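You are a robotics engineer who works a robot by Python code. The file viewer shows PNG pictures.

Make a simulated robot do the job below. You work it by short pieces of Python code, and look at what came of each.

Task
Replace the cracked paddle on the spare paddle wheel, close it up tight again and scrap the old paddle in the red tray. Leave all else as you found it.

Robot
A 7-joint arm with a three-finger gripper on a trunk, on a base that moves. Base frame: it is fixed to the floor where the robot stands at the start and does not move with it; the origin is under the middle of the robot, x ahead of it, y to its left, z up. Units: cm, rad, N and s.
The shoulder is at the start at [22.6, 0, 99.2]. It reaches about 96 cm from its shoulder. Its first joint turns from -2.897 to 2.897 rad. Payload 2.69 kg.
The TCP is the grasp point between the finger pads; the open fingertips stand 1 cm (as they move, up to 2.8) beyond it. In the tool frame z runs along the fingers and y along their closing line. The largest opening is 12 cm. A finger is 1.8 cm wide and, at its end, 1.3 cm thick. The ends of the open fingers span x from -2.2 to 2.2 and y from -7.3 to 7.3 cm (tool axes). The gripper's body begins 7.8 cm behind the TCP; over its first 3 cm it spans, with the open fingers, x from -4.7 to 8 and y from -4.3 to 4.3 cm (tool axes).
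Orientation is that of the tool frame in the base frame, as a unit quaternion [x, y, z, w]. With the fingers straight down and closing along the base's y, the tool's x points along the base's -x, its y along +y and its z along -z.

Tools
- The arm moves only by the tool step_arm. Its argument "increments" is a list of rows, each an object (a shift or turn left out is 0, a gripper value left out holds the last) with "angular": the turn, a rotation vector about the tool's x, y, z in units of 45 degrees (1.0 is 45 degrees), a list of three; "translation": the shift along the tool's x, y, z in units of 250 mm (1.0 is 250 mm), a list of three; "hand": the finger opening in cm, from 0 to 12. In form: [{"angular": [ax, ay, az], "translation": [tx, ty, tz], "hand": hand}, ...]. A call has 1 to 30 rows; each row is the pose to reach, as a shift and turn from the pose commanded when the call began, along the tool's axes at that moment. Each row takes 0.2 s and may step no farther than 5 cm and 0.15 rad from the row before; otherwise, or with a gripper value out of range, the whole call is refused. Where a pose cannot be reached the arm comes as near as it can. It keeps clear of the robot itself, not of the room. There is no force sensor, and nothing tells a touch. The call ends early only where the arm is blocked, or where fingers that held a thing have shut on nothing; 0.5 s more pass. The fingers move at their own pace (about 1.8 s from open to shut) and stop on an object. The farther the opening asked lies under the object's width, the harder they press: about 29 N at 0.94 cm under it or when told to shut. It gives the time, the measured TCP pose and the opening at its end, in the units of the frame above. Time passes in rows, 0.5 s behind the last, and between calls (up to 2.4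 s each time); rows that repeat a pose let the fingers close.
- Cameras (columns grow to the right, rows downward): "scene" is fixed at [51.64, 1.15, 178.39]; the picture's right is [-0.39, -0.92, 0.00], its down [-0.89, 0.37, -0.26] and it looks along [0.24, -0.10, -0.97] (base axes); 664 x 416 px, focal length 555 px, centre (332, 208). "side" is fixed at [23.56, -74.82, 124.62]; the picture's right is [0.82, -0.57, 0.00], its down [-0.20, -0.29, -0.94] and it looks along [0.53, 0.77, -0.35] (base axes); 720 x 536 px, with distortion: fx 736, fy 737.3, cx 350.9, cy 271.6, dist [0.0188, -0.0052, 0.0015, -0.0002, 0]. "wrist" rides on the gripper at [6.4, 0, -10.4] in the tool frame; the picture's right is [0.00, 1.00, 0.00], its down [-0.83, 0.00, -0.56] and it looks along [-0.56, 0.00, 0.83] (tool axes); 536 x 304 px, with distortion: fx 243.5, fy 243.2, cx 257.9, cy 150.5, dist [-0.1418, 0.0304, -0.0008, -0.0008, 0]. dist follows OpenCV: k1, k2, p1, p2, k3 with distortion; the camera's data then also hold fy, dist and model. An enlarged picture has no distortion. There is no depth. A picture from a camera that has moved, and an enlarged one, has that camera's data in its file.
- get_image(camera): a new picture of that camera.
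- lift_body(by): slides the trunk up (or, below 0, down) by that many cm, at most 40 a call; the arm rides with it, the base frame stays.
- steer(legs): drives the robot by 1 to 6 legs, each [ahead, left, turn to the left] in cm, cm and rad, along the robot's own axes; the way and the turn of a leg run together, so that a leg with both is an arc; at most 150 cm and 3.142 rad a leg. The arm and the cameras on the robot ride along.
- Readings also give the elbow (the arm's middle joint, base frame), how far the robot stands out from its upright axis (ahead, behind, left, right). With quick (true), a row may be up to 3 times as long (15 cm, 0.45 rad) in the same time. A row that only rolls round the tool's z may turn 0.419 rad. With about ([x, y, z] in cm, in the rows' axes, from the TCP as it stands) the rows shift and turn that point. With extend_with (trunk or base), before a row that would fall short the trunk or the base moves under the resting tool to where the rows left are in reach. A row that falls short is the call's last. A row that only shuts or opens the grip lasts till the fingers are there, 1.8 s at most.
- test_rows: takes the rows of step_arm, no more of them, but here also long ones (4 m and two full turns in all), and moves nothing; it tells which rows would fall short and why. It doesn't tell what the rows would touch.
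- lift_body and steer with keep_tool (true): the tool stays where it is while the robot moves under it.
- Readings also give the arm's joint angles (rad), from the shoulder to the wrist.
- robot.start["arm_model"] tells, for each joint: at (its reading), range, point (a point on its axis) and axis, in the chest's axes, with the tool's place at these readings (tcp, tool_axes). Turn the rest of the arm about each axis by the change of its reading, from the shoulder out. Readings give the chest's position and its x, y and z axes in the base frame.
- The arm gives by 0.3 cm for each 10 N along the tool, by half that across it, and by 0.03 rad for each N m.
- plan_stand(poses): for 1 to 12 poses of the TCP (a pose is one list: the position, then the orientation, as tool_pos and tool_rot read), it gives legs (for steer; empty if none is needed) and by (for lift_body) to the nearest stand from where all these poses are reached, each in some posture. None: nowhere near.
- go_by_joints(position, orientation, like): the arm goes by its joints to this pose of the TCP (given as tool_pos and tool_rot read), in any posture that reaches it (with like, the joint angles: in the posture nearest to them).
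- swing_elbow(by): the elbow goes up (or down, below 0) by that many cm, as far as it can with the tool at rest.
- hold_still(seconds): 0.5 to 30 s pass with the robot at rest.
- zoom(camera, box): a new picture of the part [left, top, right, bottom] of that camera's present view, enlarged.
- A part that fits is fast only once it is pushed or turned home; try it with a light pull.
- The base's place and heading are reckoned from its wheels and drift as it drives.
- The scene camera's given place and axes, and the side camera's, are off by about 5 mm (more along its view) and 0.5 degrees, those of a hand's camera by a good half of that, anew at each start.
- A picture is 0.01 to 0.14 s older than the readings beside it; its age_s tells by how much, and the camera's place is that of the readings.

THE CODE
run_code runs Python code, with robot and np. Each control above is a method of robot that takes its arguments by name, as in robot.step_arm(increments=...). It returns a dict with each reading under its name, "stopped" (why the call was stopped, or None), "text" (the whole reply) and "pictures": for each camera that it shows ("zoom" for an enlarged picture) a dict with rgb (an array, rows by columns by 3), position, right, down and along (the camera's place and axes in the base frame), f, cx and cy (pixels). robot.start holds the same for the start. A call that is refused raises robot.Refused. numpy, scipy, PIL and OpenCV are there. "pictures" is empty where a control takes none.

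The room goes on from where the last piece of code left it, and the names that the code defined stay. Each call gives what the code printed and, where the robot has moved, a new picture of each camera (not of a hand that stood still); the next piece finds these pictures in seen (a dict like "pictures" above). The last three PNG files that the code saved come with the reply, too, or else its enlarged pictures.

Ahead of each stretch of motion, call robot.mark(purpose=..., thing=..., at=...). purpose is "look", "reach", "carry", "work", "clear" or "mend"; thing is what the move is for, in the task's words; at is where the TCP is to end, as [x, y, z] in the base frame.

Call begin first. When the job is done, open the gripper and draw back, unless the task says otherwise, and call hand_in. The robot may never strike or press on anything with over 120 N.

Request:
begin()

```text
The code runs in /workdir/runs/start0.
t: 0.0
tool_pos: [37.72, -27.72, 101.02]
tool_rot: [-0.001, 1.0, 0.0, 0.0]
gripper_width: 11.99
joint angles: [-0.183, 1.984, 1.0, 2.149, 0.904, 1.768, 0.986]
elbow: [54.66, 2.83, 115.17]
trunk travel left (down, up): [-56.9, 4.4]
robot x, y, heading: [0.25, 0.11, -0.006]
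stands out: [62.6, 30.6, 30.6, 35.8]
chest position: [12.65, -0.01, 99.12]
chest axes: [[1.0, 0.0, 0.0], [0.0, 1.0, 0.0], [0.0, 0.0, 1.0]]
at 0 s; pictures: scene, wrist, side
```

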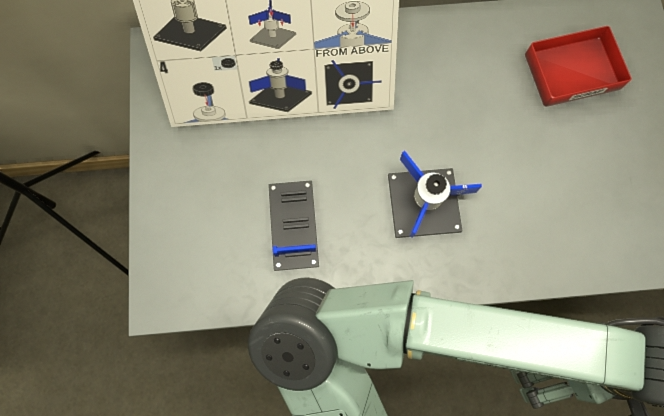

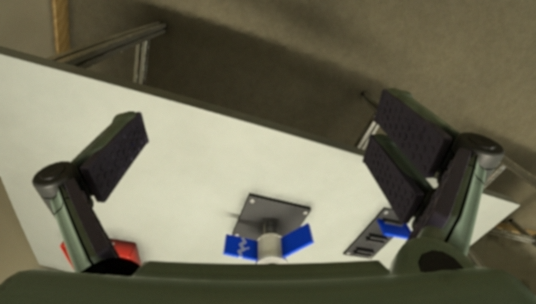

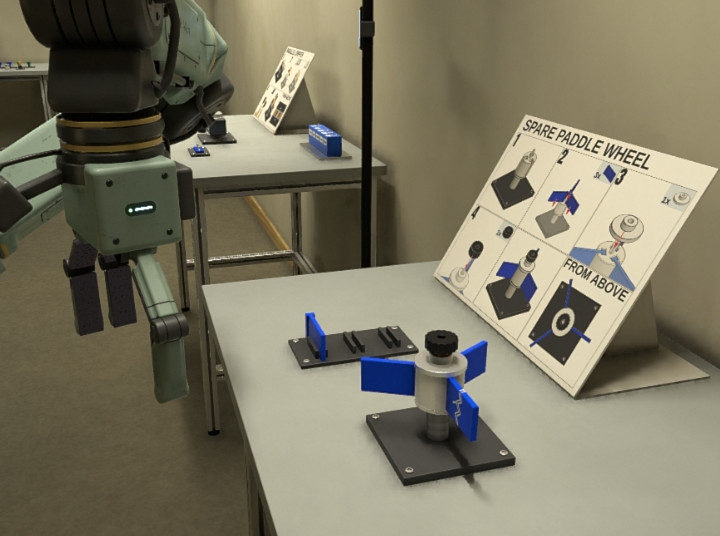

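```python
from PIL import Image
print(robot.start.keys())
print(robot.start['arm_model'])
r=robot.zoom(camera='side',box=[430,100,720,400])
print(r['text'])
r=robot.zoom(camera='side',box=[350,310,530,490])
r=robot.zoom(camera='scene',box=[380,140,490,250])
```

```text
dict_keys(['stopped', 'text', 't', 'tool_pos', 'tool_rot', 'gripper_width', 'joint angles', 'elbow', 'trunk travel left (down, up)', 'robot x, y, heading', 'stands out', 'chest position', 'chest axes', 'pictures', 'arm_model'])
{'at': [-0.18413, 1.98426, 0.99955, 2.14798, 0.90338, 1.76767, 0.98646], 'range': [[-2.86234, 2.86234], [-1.15192, 2.16421], [-2.56563, 2.56563], [0.03491, 2.56563], [-2.86234, 2.86234], [-2.00713, 2.00713], [-3.00197, 3.00197]], 'point': [[10.0, 0.0, 10.0], [10.0, 0.0, 0.0], [19.72, 1.81, 4.34], [42.2, 2.98, 16.21], [38.51, -7.62, 20.61], [25.26, -27.64, 25.4], [25.26, -27.64, 18.4]], 'axis': [[0.0, 0.0, -1.0], [0.183, -0.9831, 0.0], [0.9003, 0.1676, 0.4018], [0.4312, -0.4697, -0.7703], [-0.5412, -0.8178, 0.1957], [0.8339, -0.5519, -0.0002], [-0.0001, 0.0001, -1.0]], 'slides': [False, False, False, False, False, False, False], 'tcp': [25.26, -27.64, 1.86], 'tool_axes': [[-1.0, 0.0002, 0.0001], [0.0002, 1.0, 0.0001], [-0.0001, 0.0001, -1.0]]}
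1.80 times; it has an f, cx and cy of its own
at 0 s; pictures: 002_zoom.png, 003_zoom.png, 004_zoom.png
```

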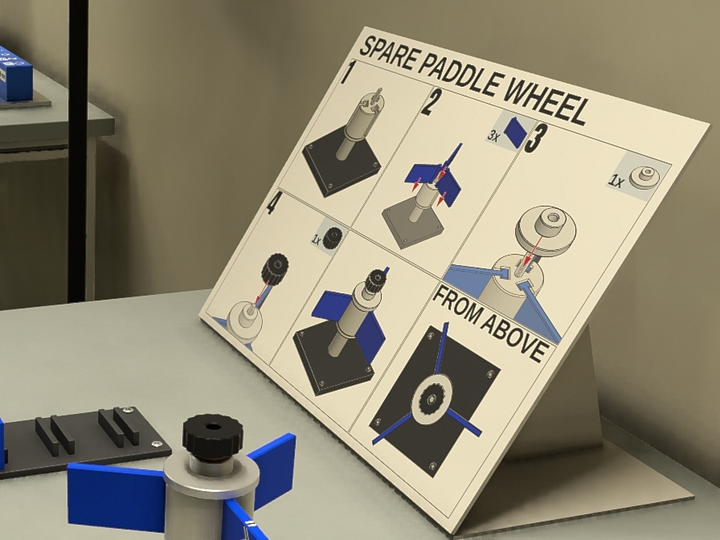

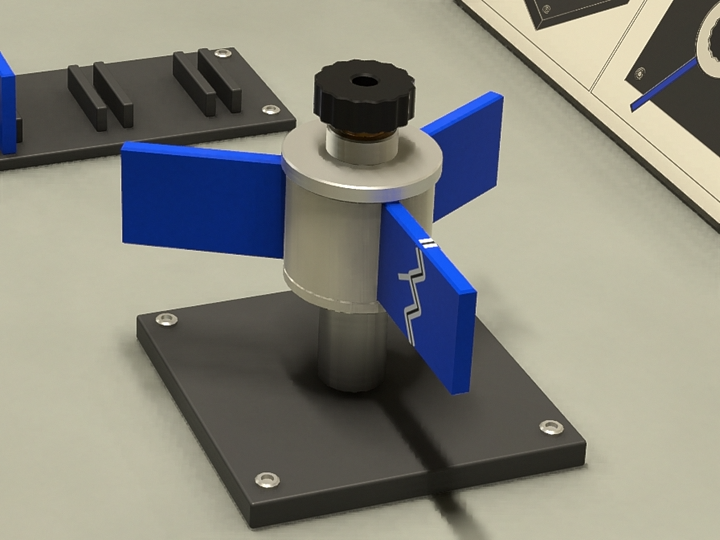

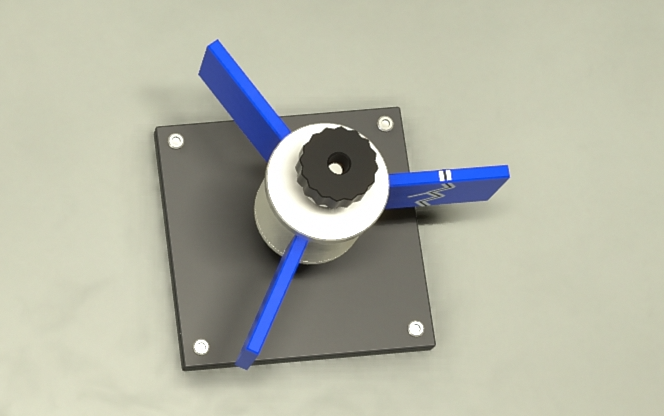

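```python
r=robot.zoom(camera='scene',box=[140,0,270,82])
r=robot.zoom(camera='scene',box=[270,0,400,82])
r=robot.zoom(camera='scene',box=[160,45,320,135])
```

```text
at 0 s; pictures: 005_zoom.png, 006_zoom.png, 007_zoom.png
```

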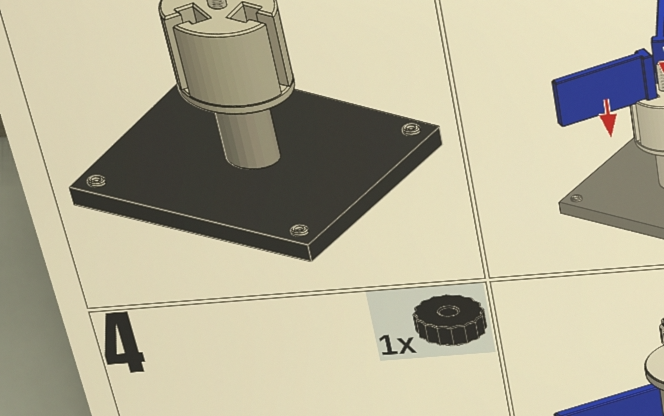

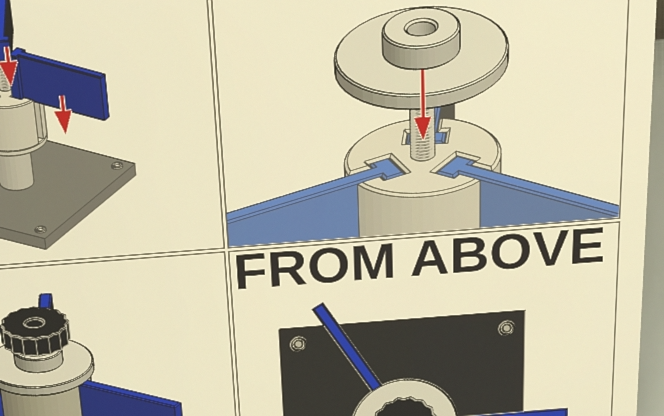

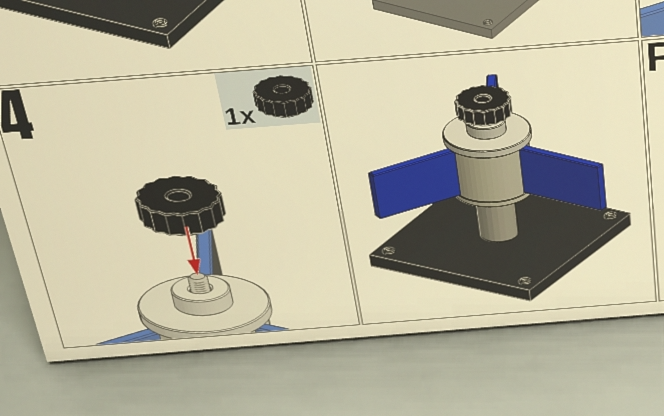

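```python
r=robot.zoom(camera='side',box=[560,180,700,300])
r=robot.zoom(camera='side',box=[480,135,620,245])
r=robot.zoom(camera='side',box=[435,210,555,320])
```

```text
at 0 s; pictures: 008_zoom.png, 009_zoom.png, 010_zoom.png
```

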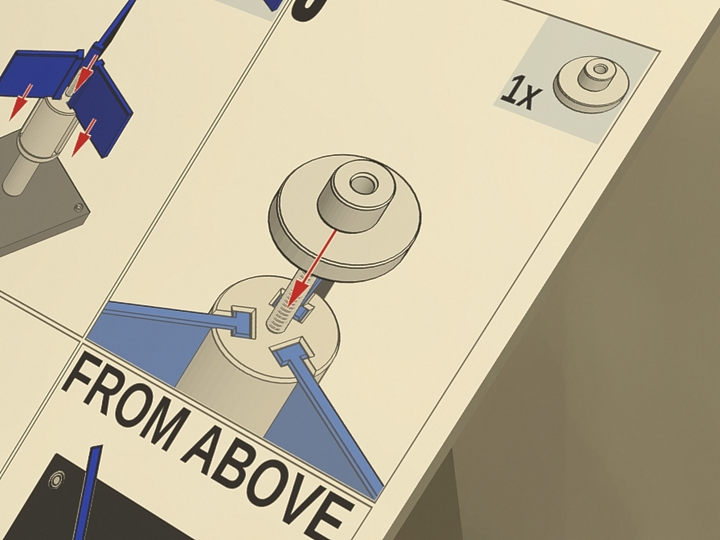

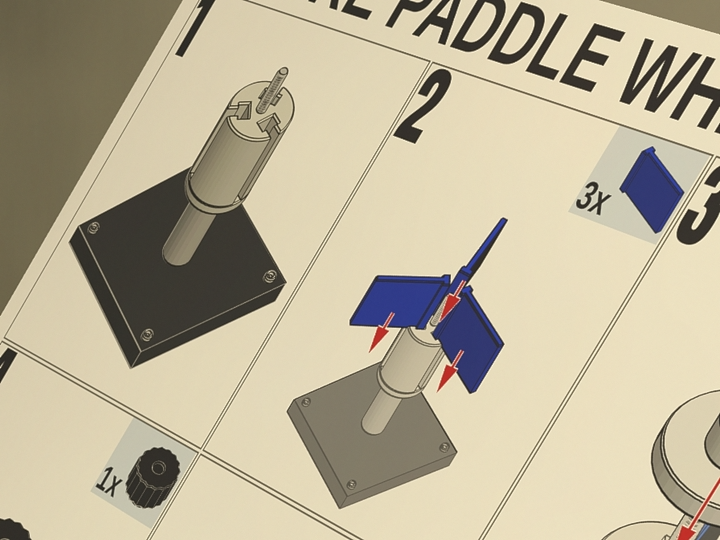

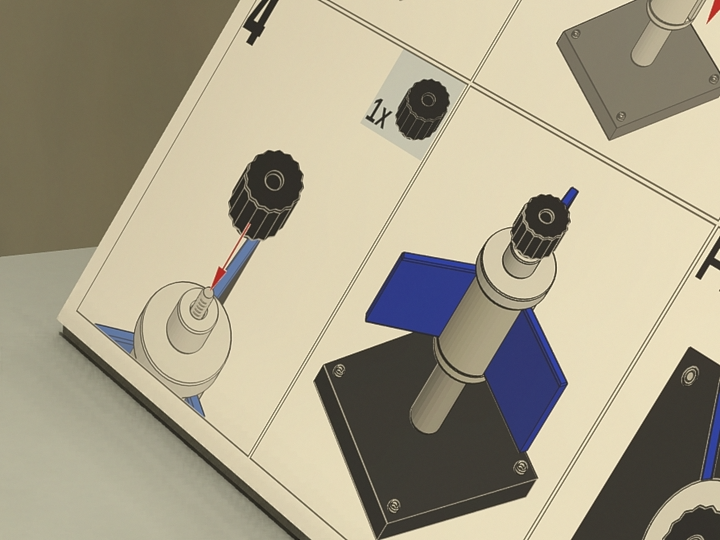

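```python
r=robot.zoom(camera='side',box=[280,290,400,380])
r=robot.zoom(camera='scene',box=[240,205,350,275])
r=robot.zoom(camera='side',box=[385,320,505,410])
```

```text
at 0 s; pictures: 011_zoom.png, 012_zoom.png, 013_zoom.png
```

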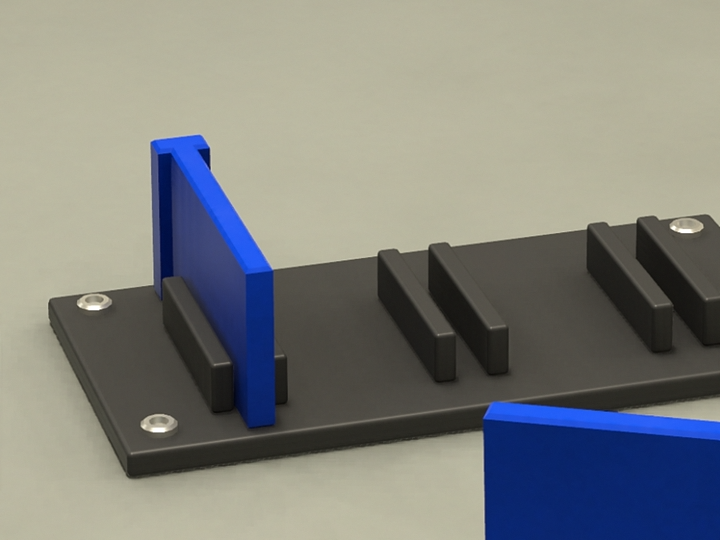

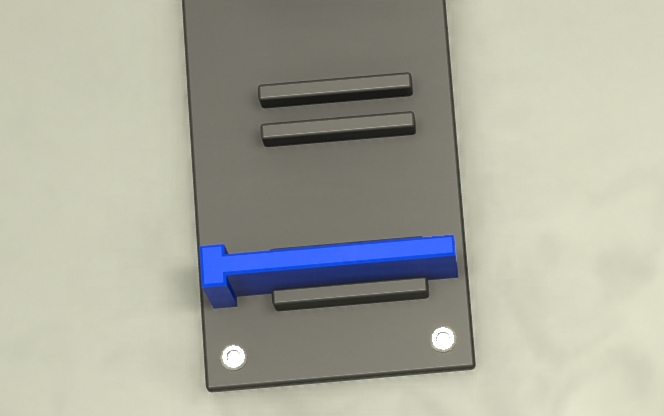

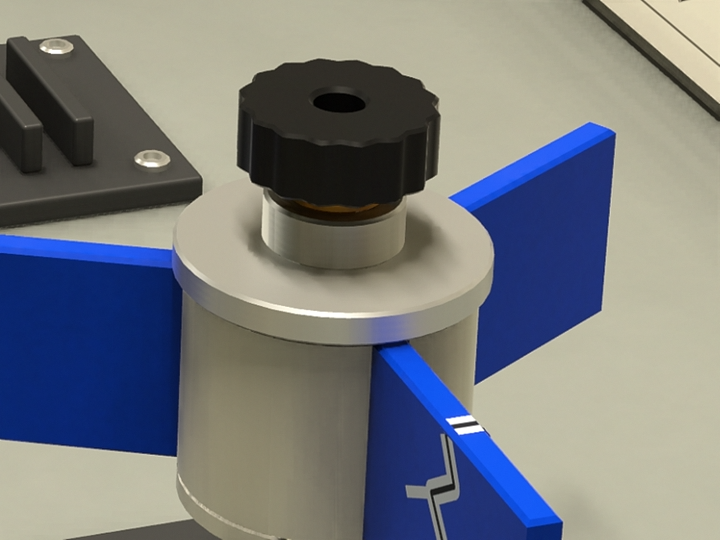

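```python
r=robot.zoom(camera='side',box=[412,323,472,368])
print(r['text'])
for k,v in r['pictures']['zoom'].items():
    if k!='rgb': print(k,v)
Image.fromarray(np.clip((r['pictures']['zoom']['rgb']/255.)**0.55*255,0,255).astype(np.uint8)).save('a.png')
r=robot.zoom(camera='scene',box=[405,165,469,205])
Image.fromarray(np.clip((r['pictures']['zoom']['rgb']/255.)**0.8*255,0,255).astype(np.uint8)).save('b.png')
for k,v in r['pictures']['zoom'].items():
    if k!='rgb': print(k,v)
for c,p in robot.start['pictures'].items():
    print(c,{k:v for k,v in p.items() if k!='rgb'})
```

```text
12.01 times; it has an f, cx and cy of its own
position [ 23.56 -74.82 124.62]
right [ 0.8228 -0.5683  0.    ]
down [-0.2011 -0.2912 -0.9353]
along [ 0.5315  0.7696 -0.3538]
f 8839.6
cx -733.0
cy -614.9
age_s 0.034
position [ 51.64   1.15 178.39]
right [-0.3871 -0.922   0.    ]
down [-0.8912  0.3742 -0.2565]
along [ 0.2365 -0.0993 -0.9665]
f 5761.0
cx -757.4
cy 446.6
age_s 0.042
scene {'position': array([ 51.64,   1.15, 178.39]), 'right': array([-0.3871, -0.922 ,  0.    ]), 'down': array([-0.8912,  0.3742, -0.2565]), 'along': array([ 0.2365, -0.0993, -0.9665]), 'f': 555.3, 'cx': 332.0, 'cy': 208.0, 'age_s': 0.042}
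wrist {'position': array([ 31.37, -27.49, 111.41]), 'right': array([-0.005 ,  1.    ,  0.0014]), 'down': array([0.8317, 0.0034, 0.5552]), 'along': array([ 0.5552,  0.004 , -0.8317]), 'f': 243.5, 'cx': 257.9, 'cy': 150.5, 'fy': 243.2, 'dist': array([-0.1418,  0.0304, -0.0008, -0.0008,  0.    ]), 'model': 'radial', 'age_s': 0.039}
side {'position': array([ 23.56, -74.82, 124.62]), 'right': array([ 0.8228, -0.5683,  0.    ]), 'down': array([-0.2011, -0.2912, -0.9353]), 'along': array([ 0.5315,  0.7696, -0.3538]), 'f': 736.0, 'cx': 350.9, 'cy': 271.6, 'fy': 737.3, 'dist': array([ 0.0188, -0.0052,  0.0015, -0.0002,  0.    ]), 'model': 'radial', 'age_s': 0.034}
at 0 s; pictures: a.png, b.png
```

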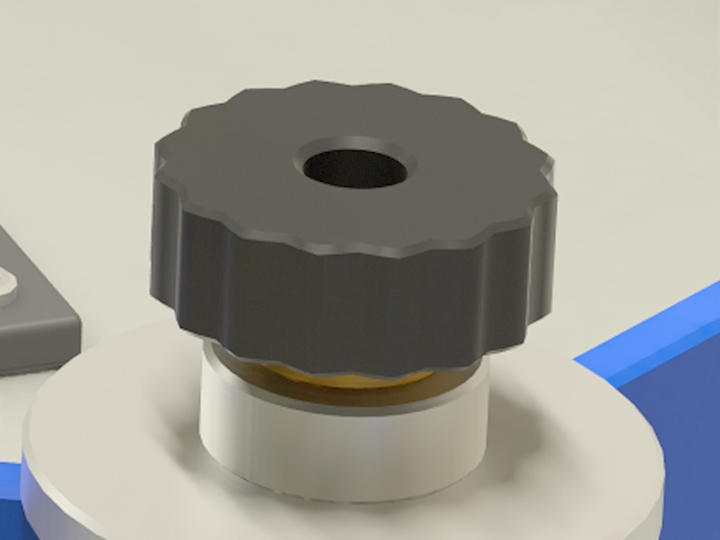

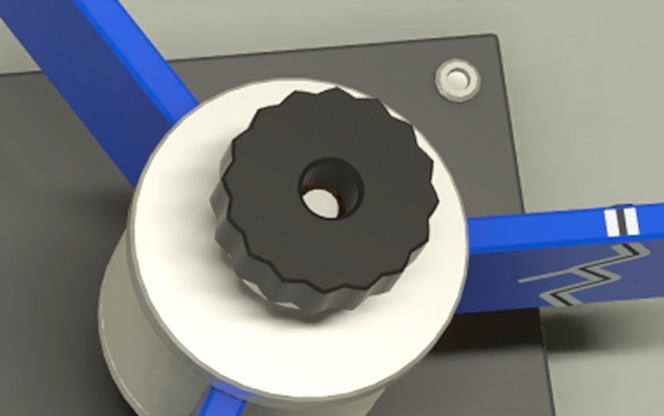

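```python
import cv2
from scipy.spatial.transform import Rotation as R
from scipy.optimize import least_squares
def Z(cam,box):
    return robot.zoom(camera=cam,box=box)['pictures']['zoom']
def ray(p,u,v):
    if 'dist' in p and p.get('dist') is not None:
        K=np.array([[p['f'],0,p['cx']],[0,p.get('fy',p['f']),p['cy']],[0,0,1]])
        x,y=cv2.undistortPointsIter(np.array([[[u,v]]],float),K,np.array(p['dist']),None,None,(3,100,1e-9))[0,0]
    else:
        x=(u-p['cx'])/p['f'];y=(v-p['cy'])/p['f']
    d=np.array(p['along'])+x*np.array(p['right'])+y*np.array(p['down'])
    return np.array(p['position'],float),d/np.linalg.norm(d)
def proj(p,X):
    d=np.array(X,float)-p['position']
    z=d@p['along'];x=d@p['right']/z;y=d@p['down']/z
    if 'dist' in p and p.get('dist') is not None:
        k1,k2,p1,p2,k3=p['dist'];r2=x*x+y*y;s=1+k1*r2+k2*r2**2+k3*r2**3
        x,y=x*s+2*p1*x*y+p2*(r2+2*x*x),y*s+p1*(r2+2*y*y)+2*p2*x*y
    return np.stack([p['cx']+p['f']*x,p['cy']+p.get('fy',p['f'])*y],-1)
def tri(*rs):
    A=np.zeros((3,3));b=np.zeros(3)
    for o,d in rs:
        M=np.eye(3)-np.outer(d,d);A+=M;b+=M@o
    X=np.linalg.solve(A,b)
    return X,[np.linalg.norm(np.cross(X-o,d)) for o,d in rs]
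def onz(p,u,v,z):
    o,d=ray(p,u,v);return o+d*(z-o[2])/d[2]
np.set_printoptions(precision=3,suppress=True,linewidth=150)
S1=Z('scene',[365,148,515,242]); D1=Z('side',[320,322,540,487])
S2=Z('scene',[220,177,376,275]); D2=Z('side',[284,290,424,395])
def save(p,name,g=1.0,k=1):
    a=np.clip((p['rgb']/255.)**g*255,0,255).astype(np.uint8)
    if k!=1: a=cv2.resize(a,None,fx=k,fy=k,interpolation=cv2.INTER_CUBIC)
    Image.fromarray(a).save(name)
save(S1,'a.png',k=2);save(D1,'b.png',k=2)
```

```text
at 0 s; pictures: a.png, b.png
```

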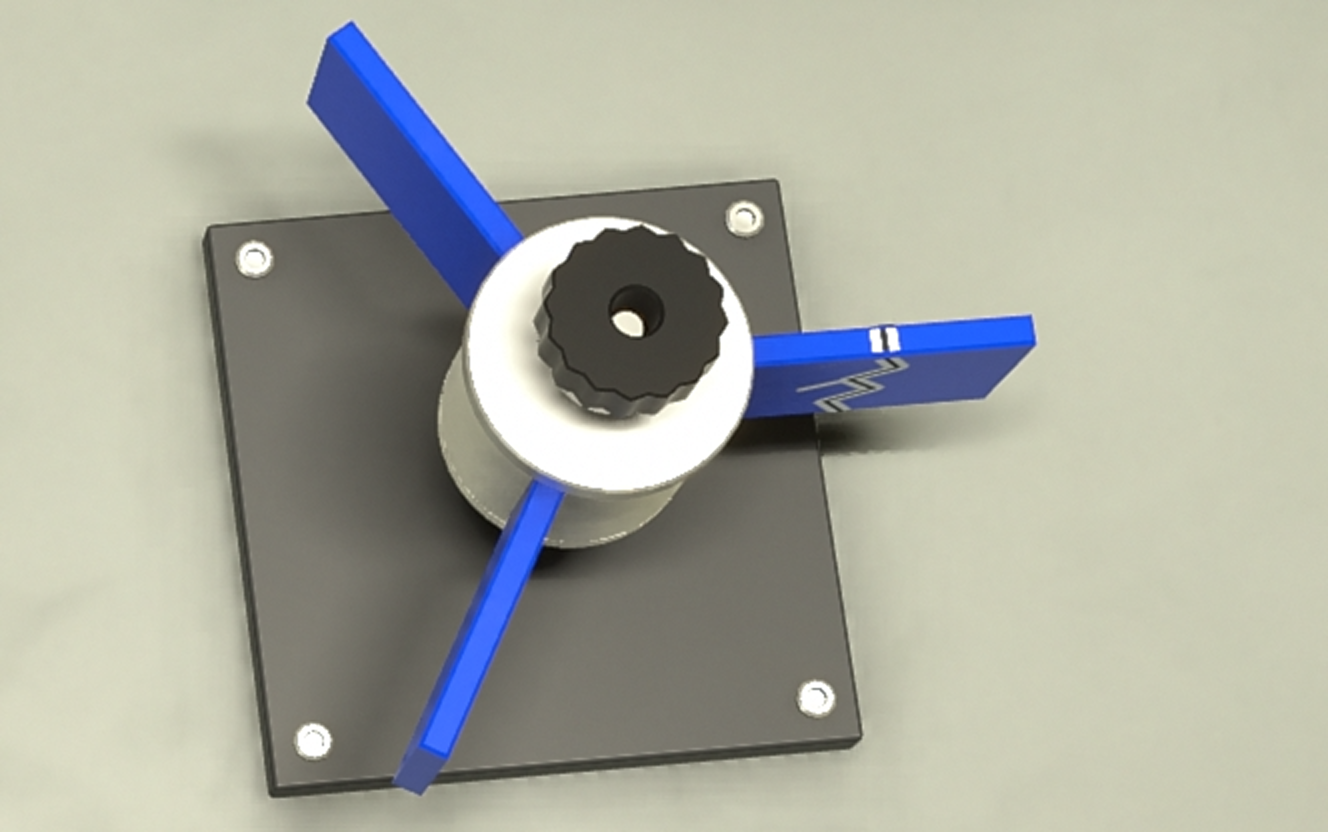

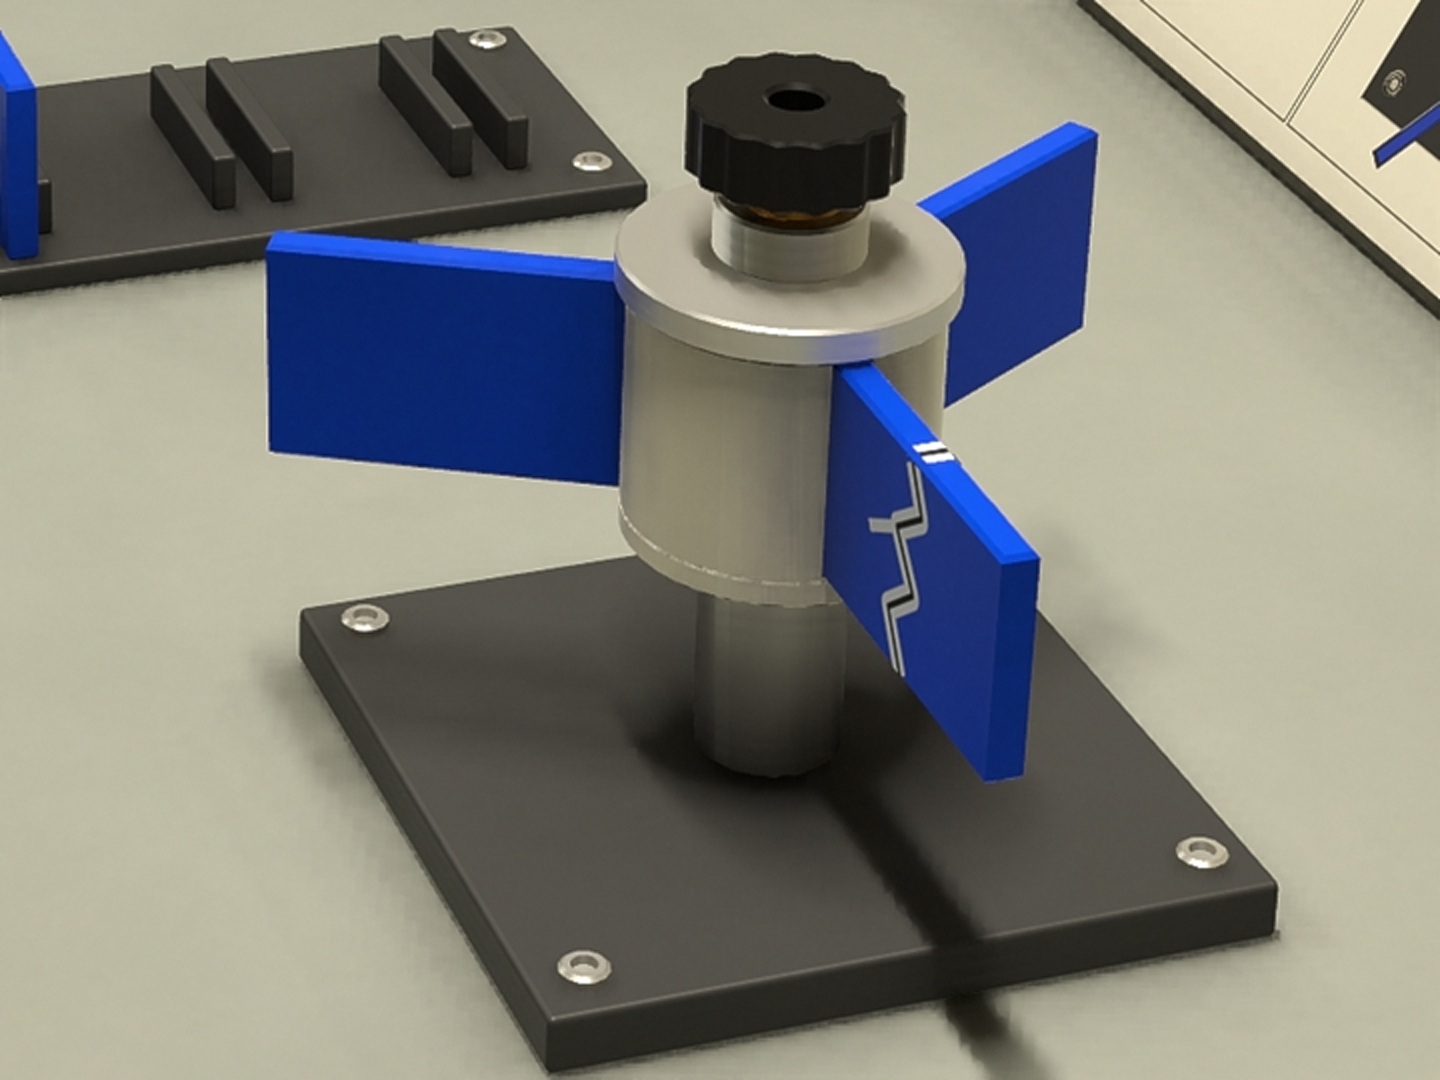

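```python
save(S2,'a.png',k=2);save(D2,'b.png',k=2)
T1=Z('scene',[500,15,660,115]);save(T1,'c.png')
```

```text
at 0 s; pictures: a.png, b.png, c.png
```

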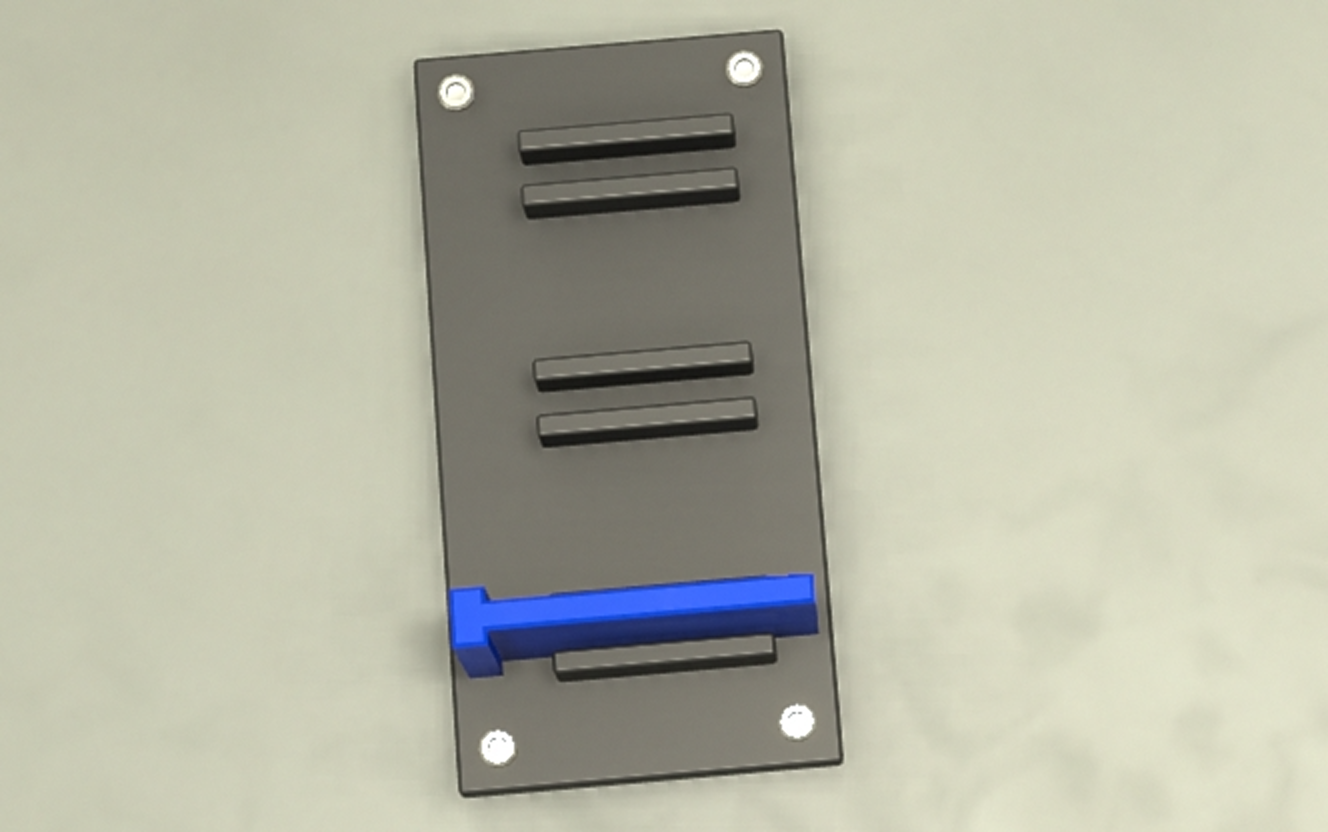

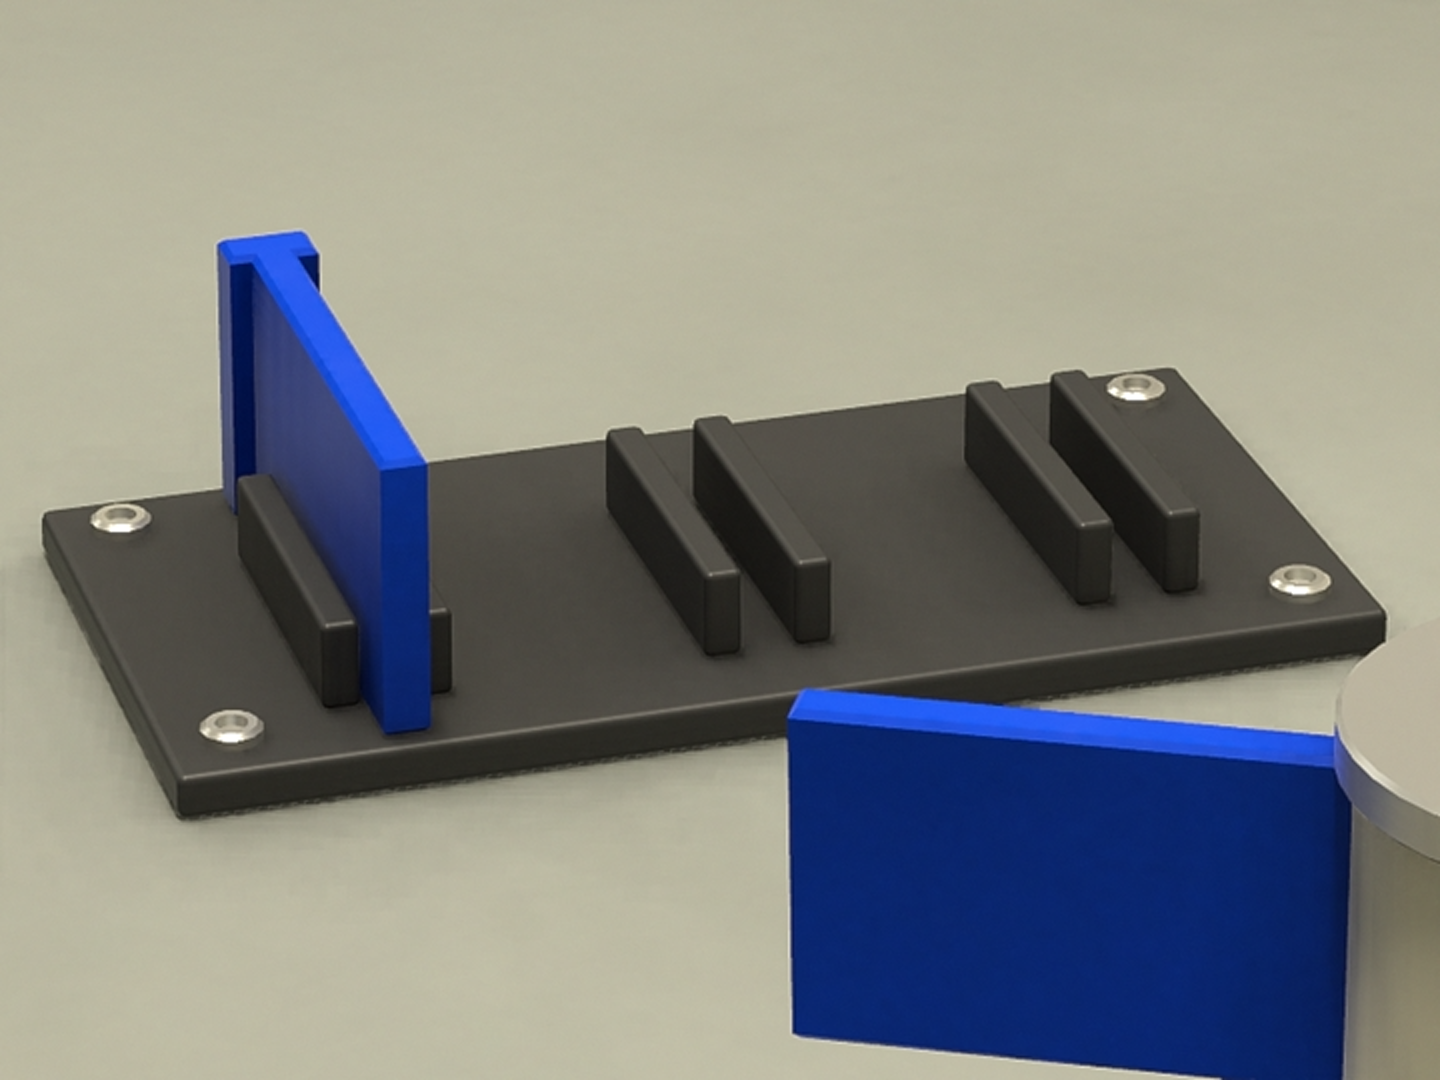

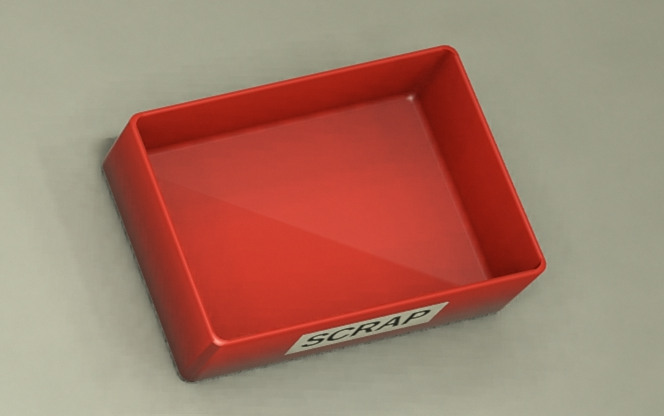

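```python
pts={
'w_nl':((S1,313,741),(D1,365,616)),
'w_nr':((S1,816,698),(D1,584,965)),
'w_fr':((S1,744,218),(D1,1202,850)),
'nut':((S1,636,311),(D1,797,96)),
'crk_top':((S1,1033,330),(D1,1021,559)),
'crk_botn':((S1,985,398),(D1,987,781)),
'pn_top':((S1,431,751),(D1,271,241)),
'pf_top':((S1,341,30),(D1,1085,128)),
'r_nl':((S2,497,747),(D2,120,516)),
'r_nr':((S2,797,721),(D2,231,724)),
'r_fl':((S2,456,91),(D2,1136,386)),
'r_fr':((S2,744,68),(D2,1300,578)),
'new_tip':((S2,813,588),(D2,404,466)),
'new_T':((S2,452,618),(D2,262,236)),
'new_botn':((S2,818,633),(D2,385,732)),
'pl_nr_top':((S1,861,736),(D1,549,1019)),
'pl_nr_bot':((S1,855,749),(D1,549,1072)),
}
P={}
for k,(a,b) in pts.items():
    X,e=tri(ray(a[0],a[1]/2,a[2]/2),ray(b[0],b[1]/2,b[2]/2));P[k]=X;print(k,X,np.round(e,2))
for a,b in [('w_nl','w_nr'),('w_nr','w_fr'),('r_nl','r_nr'),('r_nl','r_fl'),('new_T','new_tip'),('nut','crk_top'),('nut','pn_top'),('nut','pf_top')]:
    d=P[b]-P[a];print(a,b,np.linalg.norm(d[:2]),np.degrees(np.arctan2(d[1],d[0])))
print((P['w_nl']+P['w_fr'])/2,(P['crk_top']+P['pn_top']+P['pf_top'])/3)
W0=Z('wrist',[205,180,345,270]);save(W0,'a.png',k=2)
G0=Z('side',[30,220,270,420]);save(G0,'b.png',k=2,g=0.7)
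W00=Z('wrist',[0,0,536,304]);save(W00,'c.png',k=2,g=0.7)
```

```text
w_nl [ 66.365 -18.306  80.836] [0.36 0.36]
w_nr [ 63.222 -28.094  80.878] [0.36 0.36]
w_fr [ 73.066 -31.214  80.854] [0.35 0.35]
nut [ 69.669 -24.798  92.269] [0.35 0.35]
crk_top [ 67.152 -32.659  88.821] [0.34 0.34]
crk_botn [ 66.899 -32.541  85.169] [0.34 0.34]
pn_top [ 64.116 -18.657  88.761] [0.36 0.36]
pf_top [ 77.795 -23.054  88.76 ] [0.34 0.34]
r_nl [69.321  4.096 80.297] [0.38 0.38]
r_nr [67.388 -1.902 80.353] [0.38 0.38]
r_fl [83.031 -0.275 80.278] [0.4 0.4]
r_fr [81.096 -6.241 80.321] [0.39 0.39]
new_tip [69.22  -3.122 83.917] [0.36 0.36]
new_T [71.478  3.877 83.906] [0.37 0.37]
new_botn [68.965 -3.019 80.257] [0.38 0.38]
pl_nr_top [ 62.156 -28.636  80.686] [0.38 0.38]
pl_nr_bot [ 62.091 -28.697  79.794] [0.34 0.34]
w_nl w_nr 10.280072898848264 -107.80251448857643
w_nr w_fr 10.326921345048294 -17.584403795017984
r_nl r_nr 6.302037059198149 -107.86012343989643
r_nl r_fl 14.390409175965624 -17.683321319646613
new_T new_tip 7.35472182901065 -107.87712519592938
nut crk_top 8.253934431764849 -107.75776138667696
nut pn_top 8.279629523559194 132.12356681854496
nut pf_top 8.310354408862311 12.112662470025743
[ 69.715 -24.76   80.845] [ 69.687 -24.79   88.78 ]
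at 0 s; pictures: a.png, b.png, c.png
```

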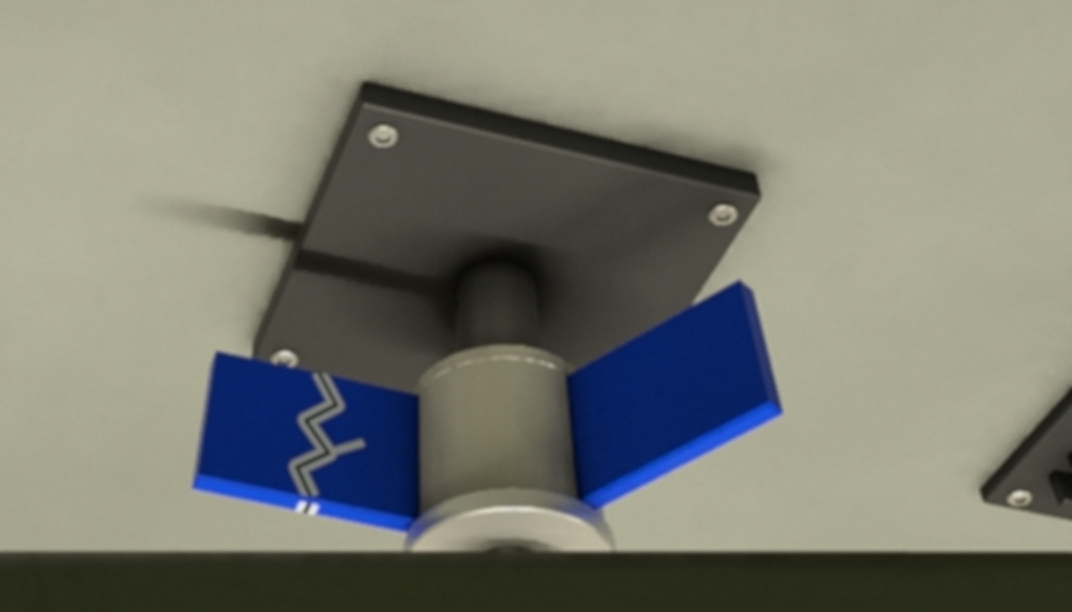

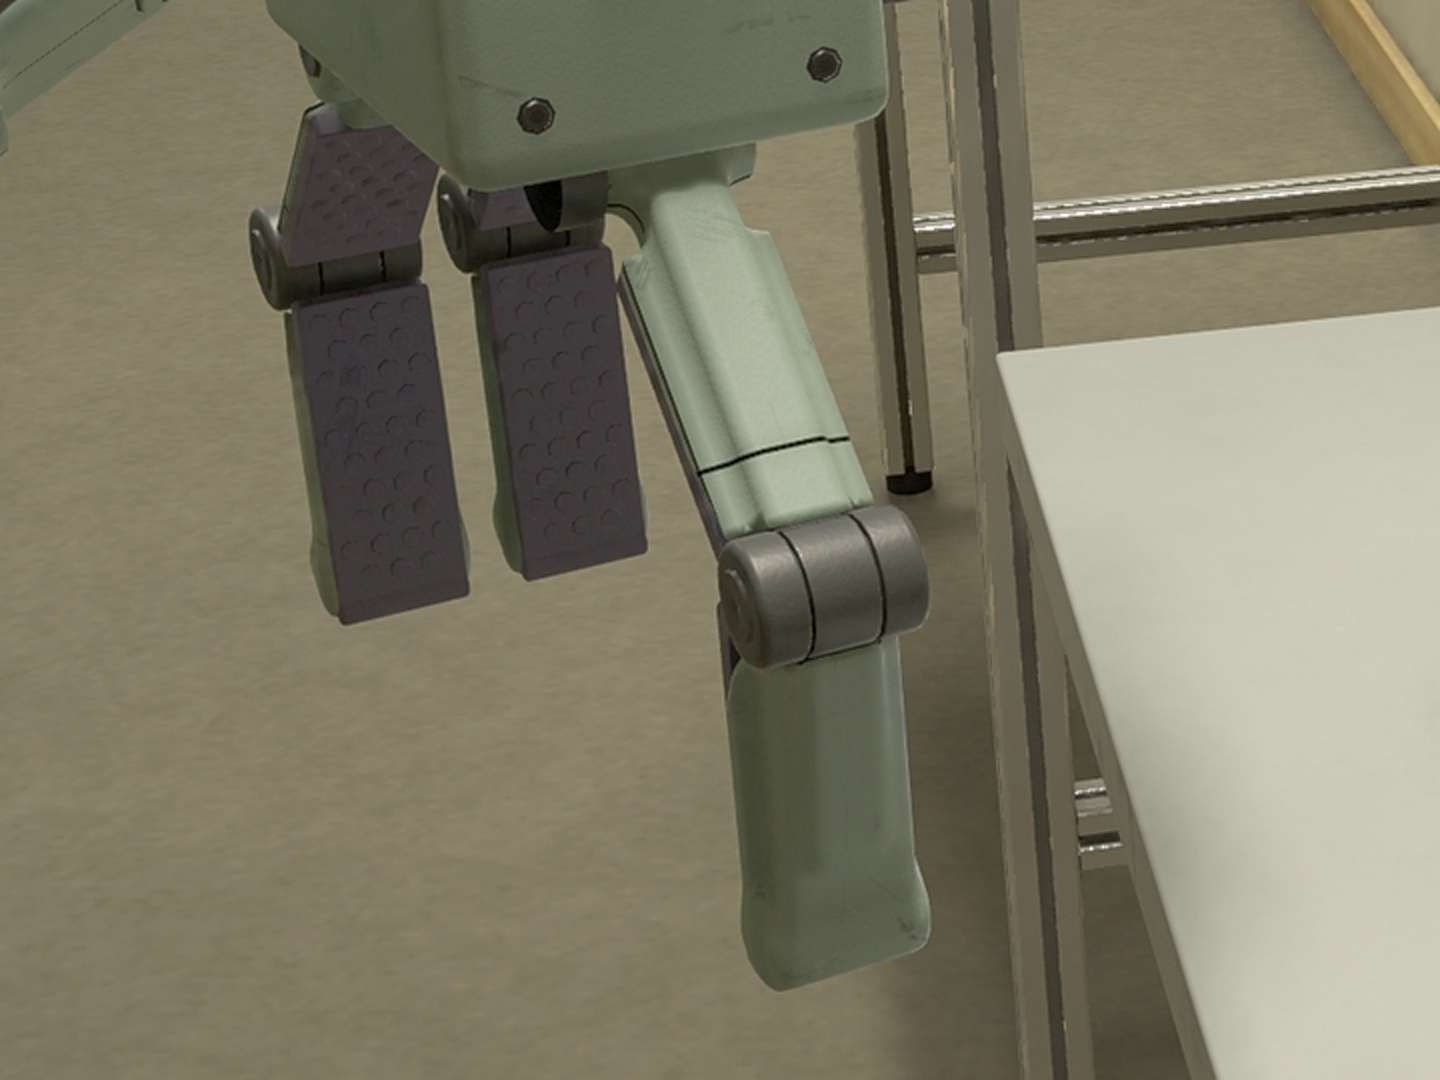

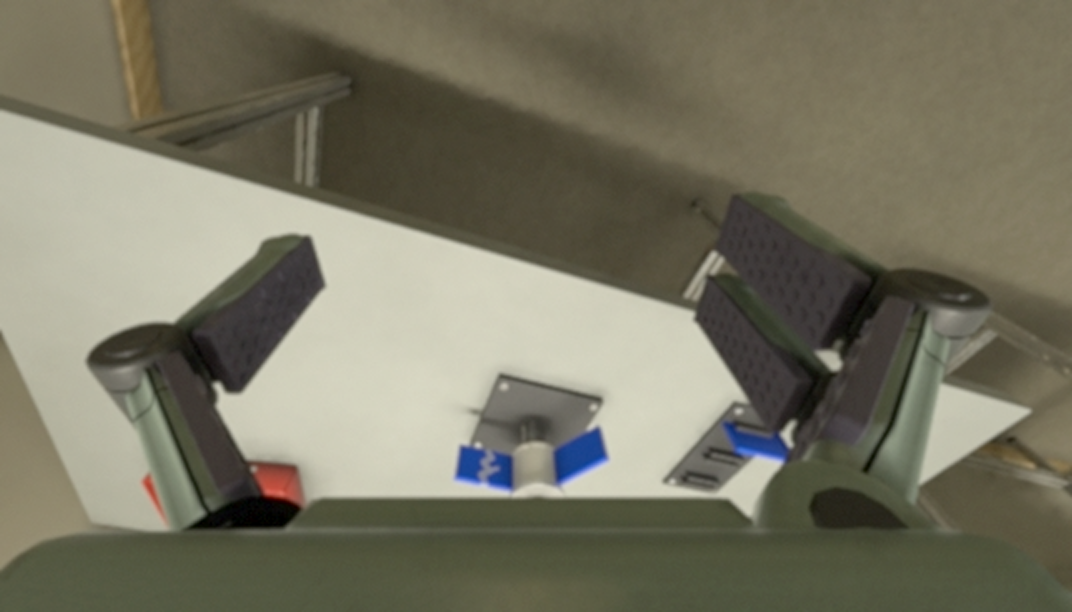

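```python
sc=robot.start['pictures']['scene'];sd=robot.start['pictures']['side'];wr=robot.start['pictures']['wrist']
zt=79.8
print('table edge',onz(sc,129,335,zt),onz(sc,660,290,zt),onz(sc,131,28,zt))
print('board foot',onz(sc,171,126,zt),onz(sc,394,110,zt))
print('board top',tri(ray(sd,718,168),(onz(sc,394,110,zt),np.array([np.cos(-.31)*.6,np.sin(-.31)*.6,.8]))))
print('tray bottom',onz(T1,186,382,zt),onz(T1,103,168,zt),onz(T1,412,97,zt+.3),onz(T1,495,313,zt))
for h in (3,4,5,6):
  print(h,[onz(T1,u,v,zt+h) for u,v in [(216,345),(132,115),(453,44),(547,268)]])
print('scene only wheel',onz(S1,636/2,311/2,92.27))
print(proj(W0,P['w_nr'])*2,proj(W0,P['w_nl'])*2,proj(W0,P['w_fr'])*2,proj(W0,P['r_fr'])*2)
```

```text
table edge [68.392 32.245 79.8  ] [ 39.493 -56.631  79.8  ] [125.915  13.777  79.8  ]
board foot [102.636  13.122  79.8  ] [ 89.157 -27.561  79.8  ]
board top (array([106.   , -31.682, 105.038]), [np.float64(1.7826748057148722), np.float64(1.782674805714887)])
tray bottom [ 78.477 -54.671  79.8  ] [ 89.831 -56.325  79.8  ] [ 87.348 -71.619  80.1  ] [ 75.976 -69.716  79.8  ]
3 [array([ 78.745, -55.097,  82.8  ]), array([ 90.592, -57.116,  82.8  ]), array([ 88.074, -72.804,  82.8  ]), array([ 76.279, -70.901,  82.8  ])]
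4 [array([ 78.461, -54.508,  83.8  ]), array([ 90.185, -56.506,  83.8  ]), array([ 87.693, -72.03 ,  83.8  ]), array([ 76.022, -70.147,  83.8  ])]
5 [array([ 78.178, -53.92 ,  84.8  ]), array([ 89.777, -55.897,  84.8  ]), array([ 87.311, -71.256,  84.8  ]), array([ 75.764, -69.394,  84.8  ])]
6 [array([ 77.894, -53.331,  85.8  ]), array([ 89.37 , -55.287,  85.8  ]), array([ 86.93 , -70.483,  85.8  ]), array([ 75.506, -68.64 ,  85.8  ])]
scene only wheel [ 69.973 -25.014  92.27 ]
[389.843 153.179] [725.436 229.21 ] [292.791 373.196] [1019.883  506.414]
at 0 s; pictures: none, as the robot has not moved
```

```python
R0=R.from_quat([0,1,0,0])
def Ry(psi): return R.from_euler('z',psi,degrees=True)*R0
def pose(p,psi): return list(map(float,p))+list(map(float,Ry(psi).as_quat()))
poses=[pose([69.7,-24.8,93.5],0),pose([69.7,-24.8,100],252),pose([70,-0.5,84.5],252),pose([70,-0.5,98],252),pose([82.5,-63.5,85],252),pose([82.5,-63.5,95],252),pose([60,-12,83],200)]
r=robot.plan_stand(poses=poses);print(r['text'])
am=robot.start['arm_model']
def fk(q):
    Rm=np.eye(3);t=np.zeros(3);pts=[]
    for i in range(7):
        a=np.array(am['axis'][i]);a=a/np.linalg.norm(a);p=np.array(am['point'][i])
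        pts.append(Rm@p+t)
        Ri=R.from_rotvec(a*(q[i]-am['at'][i])).as_matrix()
        t=Rm@(p-Ri@p)+t;Rm=Rm@Ri
    return Rm@np.array(am['tcp'])+t,Rm@np.array(am['tool_axes']).T,pts
print(fk(robot.start['joint angles']))
print(robot.start['text'])
for k in ['tool_pos','tool_rot','joint angles','chest position','robot x, y, heading']: print(k,robot.start[k])
G1=Z('side',[40,130,200,250]);save(G1,'a.png',k=2,g=0.8)
G2=Z('scene',[504,316,664,416]);save(G2,'b.png',k=2,g=0.7)
```

```text
legs: [[15.0, -30.0, 0.0]]
by: 0.0
(array([ 25.233, -27.637,   1.823]), array([[-1.   ,  0.001,  0.001],
       [ 0.001,  1.   ,  0.001],
       [-0.001,  0.001, -1.   ]]), [array([10.,  0., 10.]), array([10.,  0.,  0.]), array([19.723,  1.799,  4.337]), array([42.208,  2.944, 16.2  ]), array([38.499, -7.653, 20.591]), array([ 25.214, -27.654,  25.363]), array([ 25.22 , -27.649,  18.363])])
t: 0.0
tool_pos: [37.72, -27.72, 101.02]
tool_rot: [-0.001, 1.0, 0.0, 0.0]
gripper_width: 11.99
joint angles: [-0.183, 1.984, 1.0, 2.149, 0.904, 1.768, 0.986]
elbow: [54.66, 2.83, 115.17]
trunk travel left (down, up): [-56.9, 4.4]
robot x, y, heading: [0.25, 0.11, -0.006]
stands out: [62.6, 30.6, 30.6, 35.8]
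chest position: [12.65, -0.01, 99.12]
chest axes: [[1.0, 0.0, 0.0], [0.0, 1.0, 0.0], [0.0, 0.0, 1.0]]
tool_pos [37.72, -27.72, 101.02]
tool_rot [-0.001, 1.0, 0.0, 0.0]
joint angles [-0.183, 1.984, 1.0, 2.149, 0.904, 1.768, 0.986]
chest position [12.65, -0.01, 99.12]
robot x, y, heading [0.25, 0.11, -0.006]
at 0 s; pictures: scene, wrist, side, a.png, b.png
```

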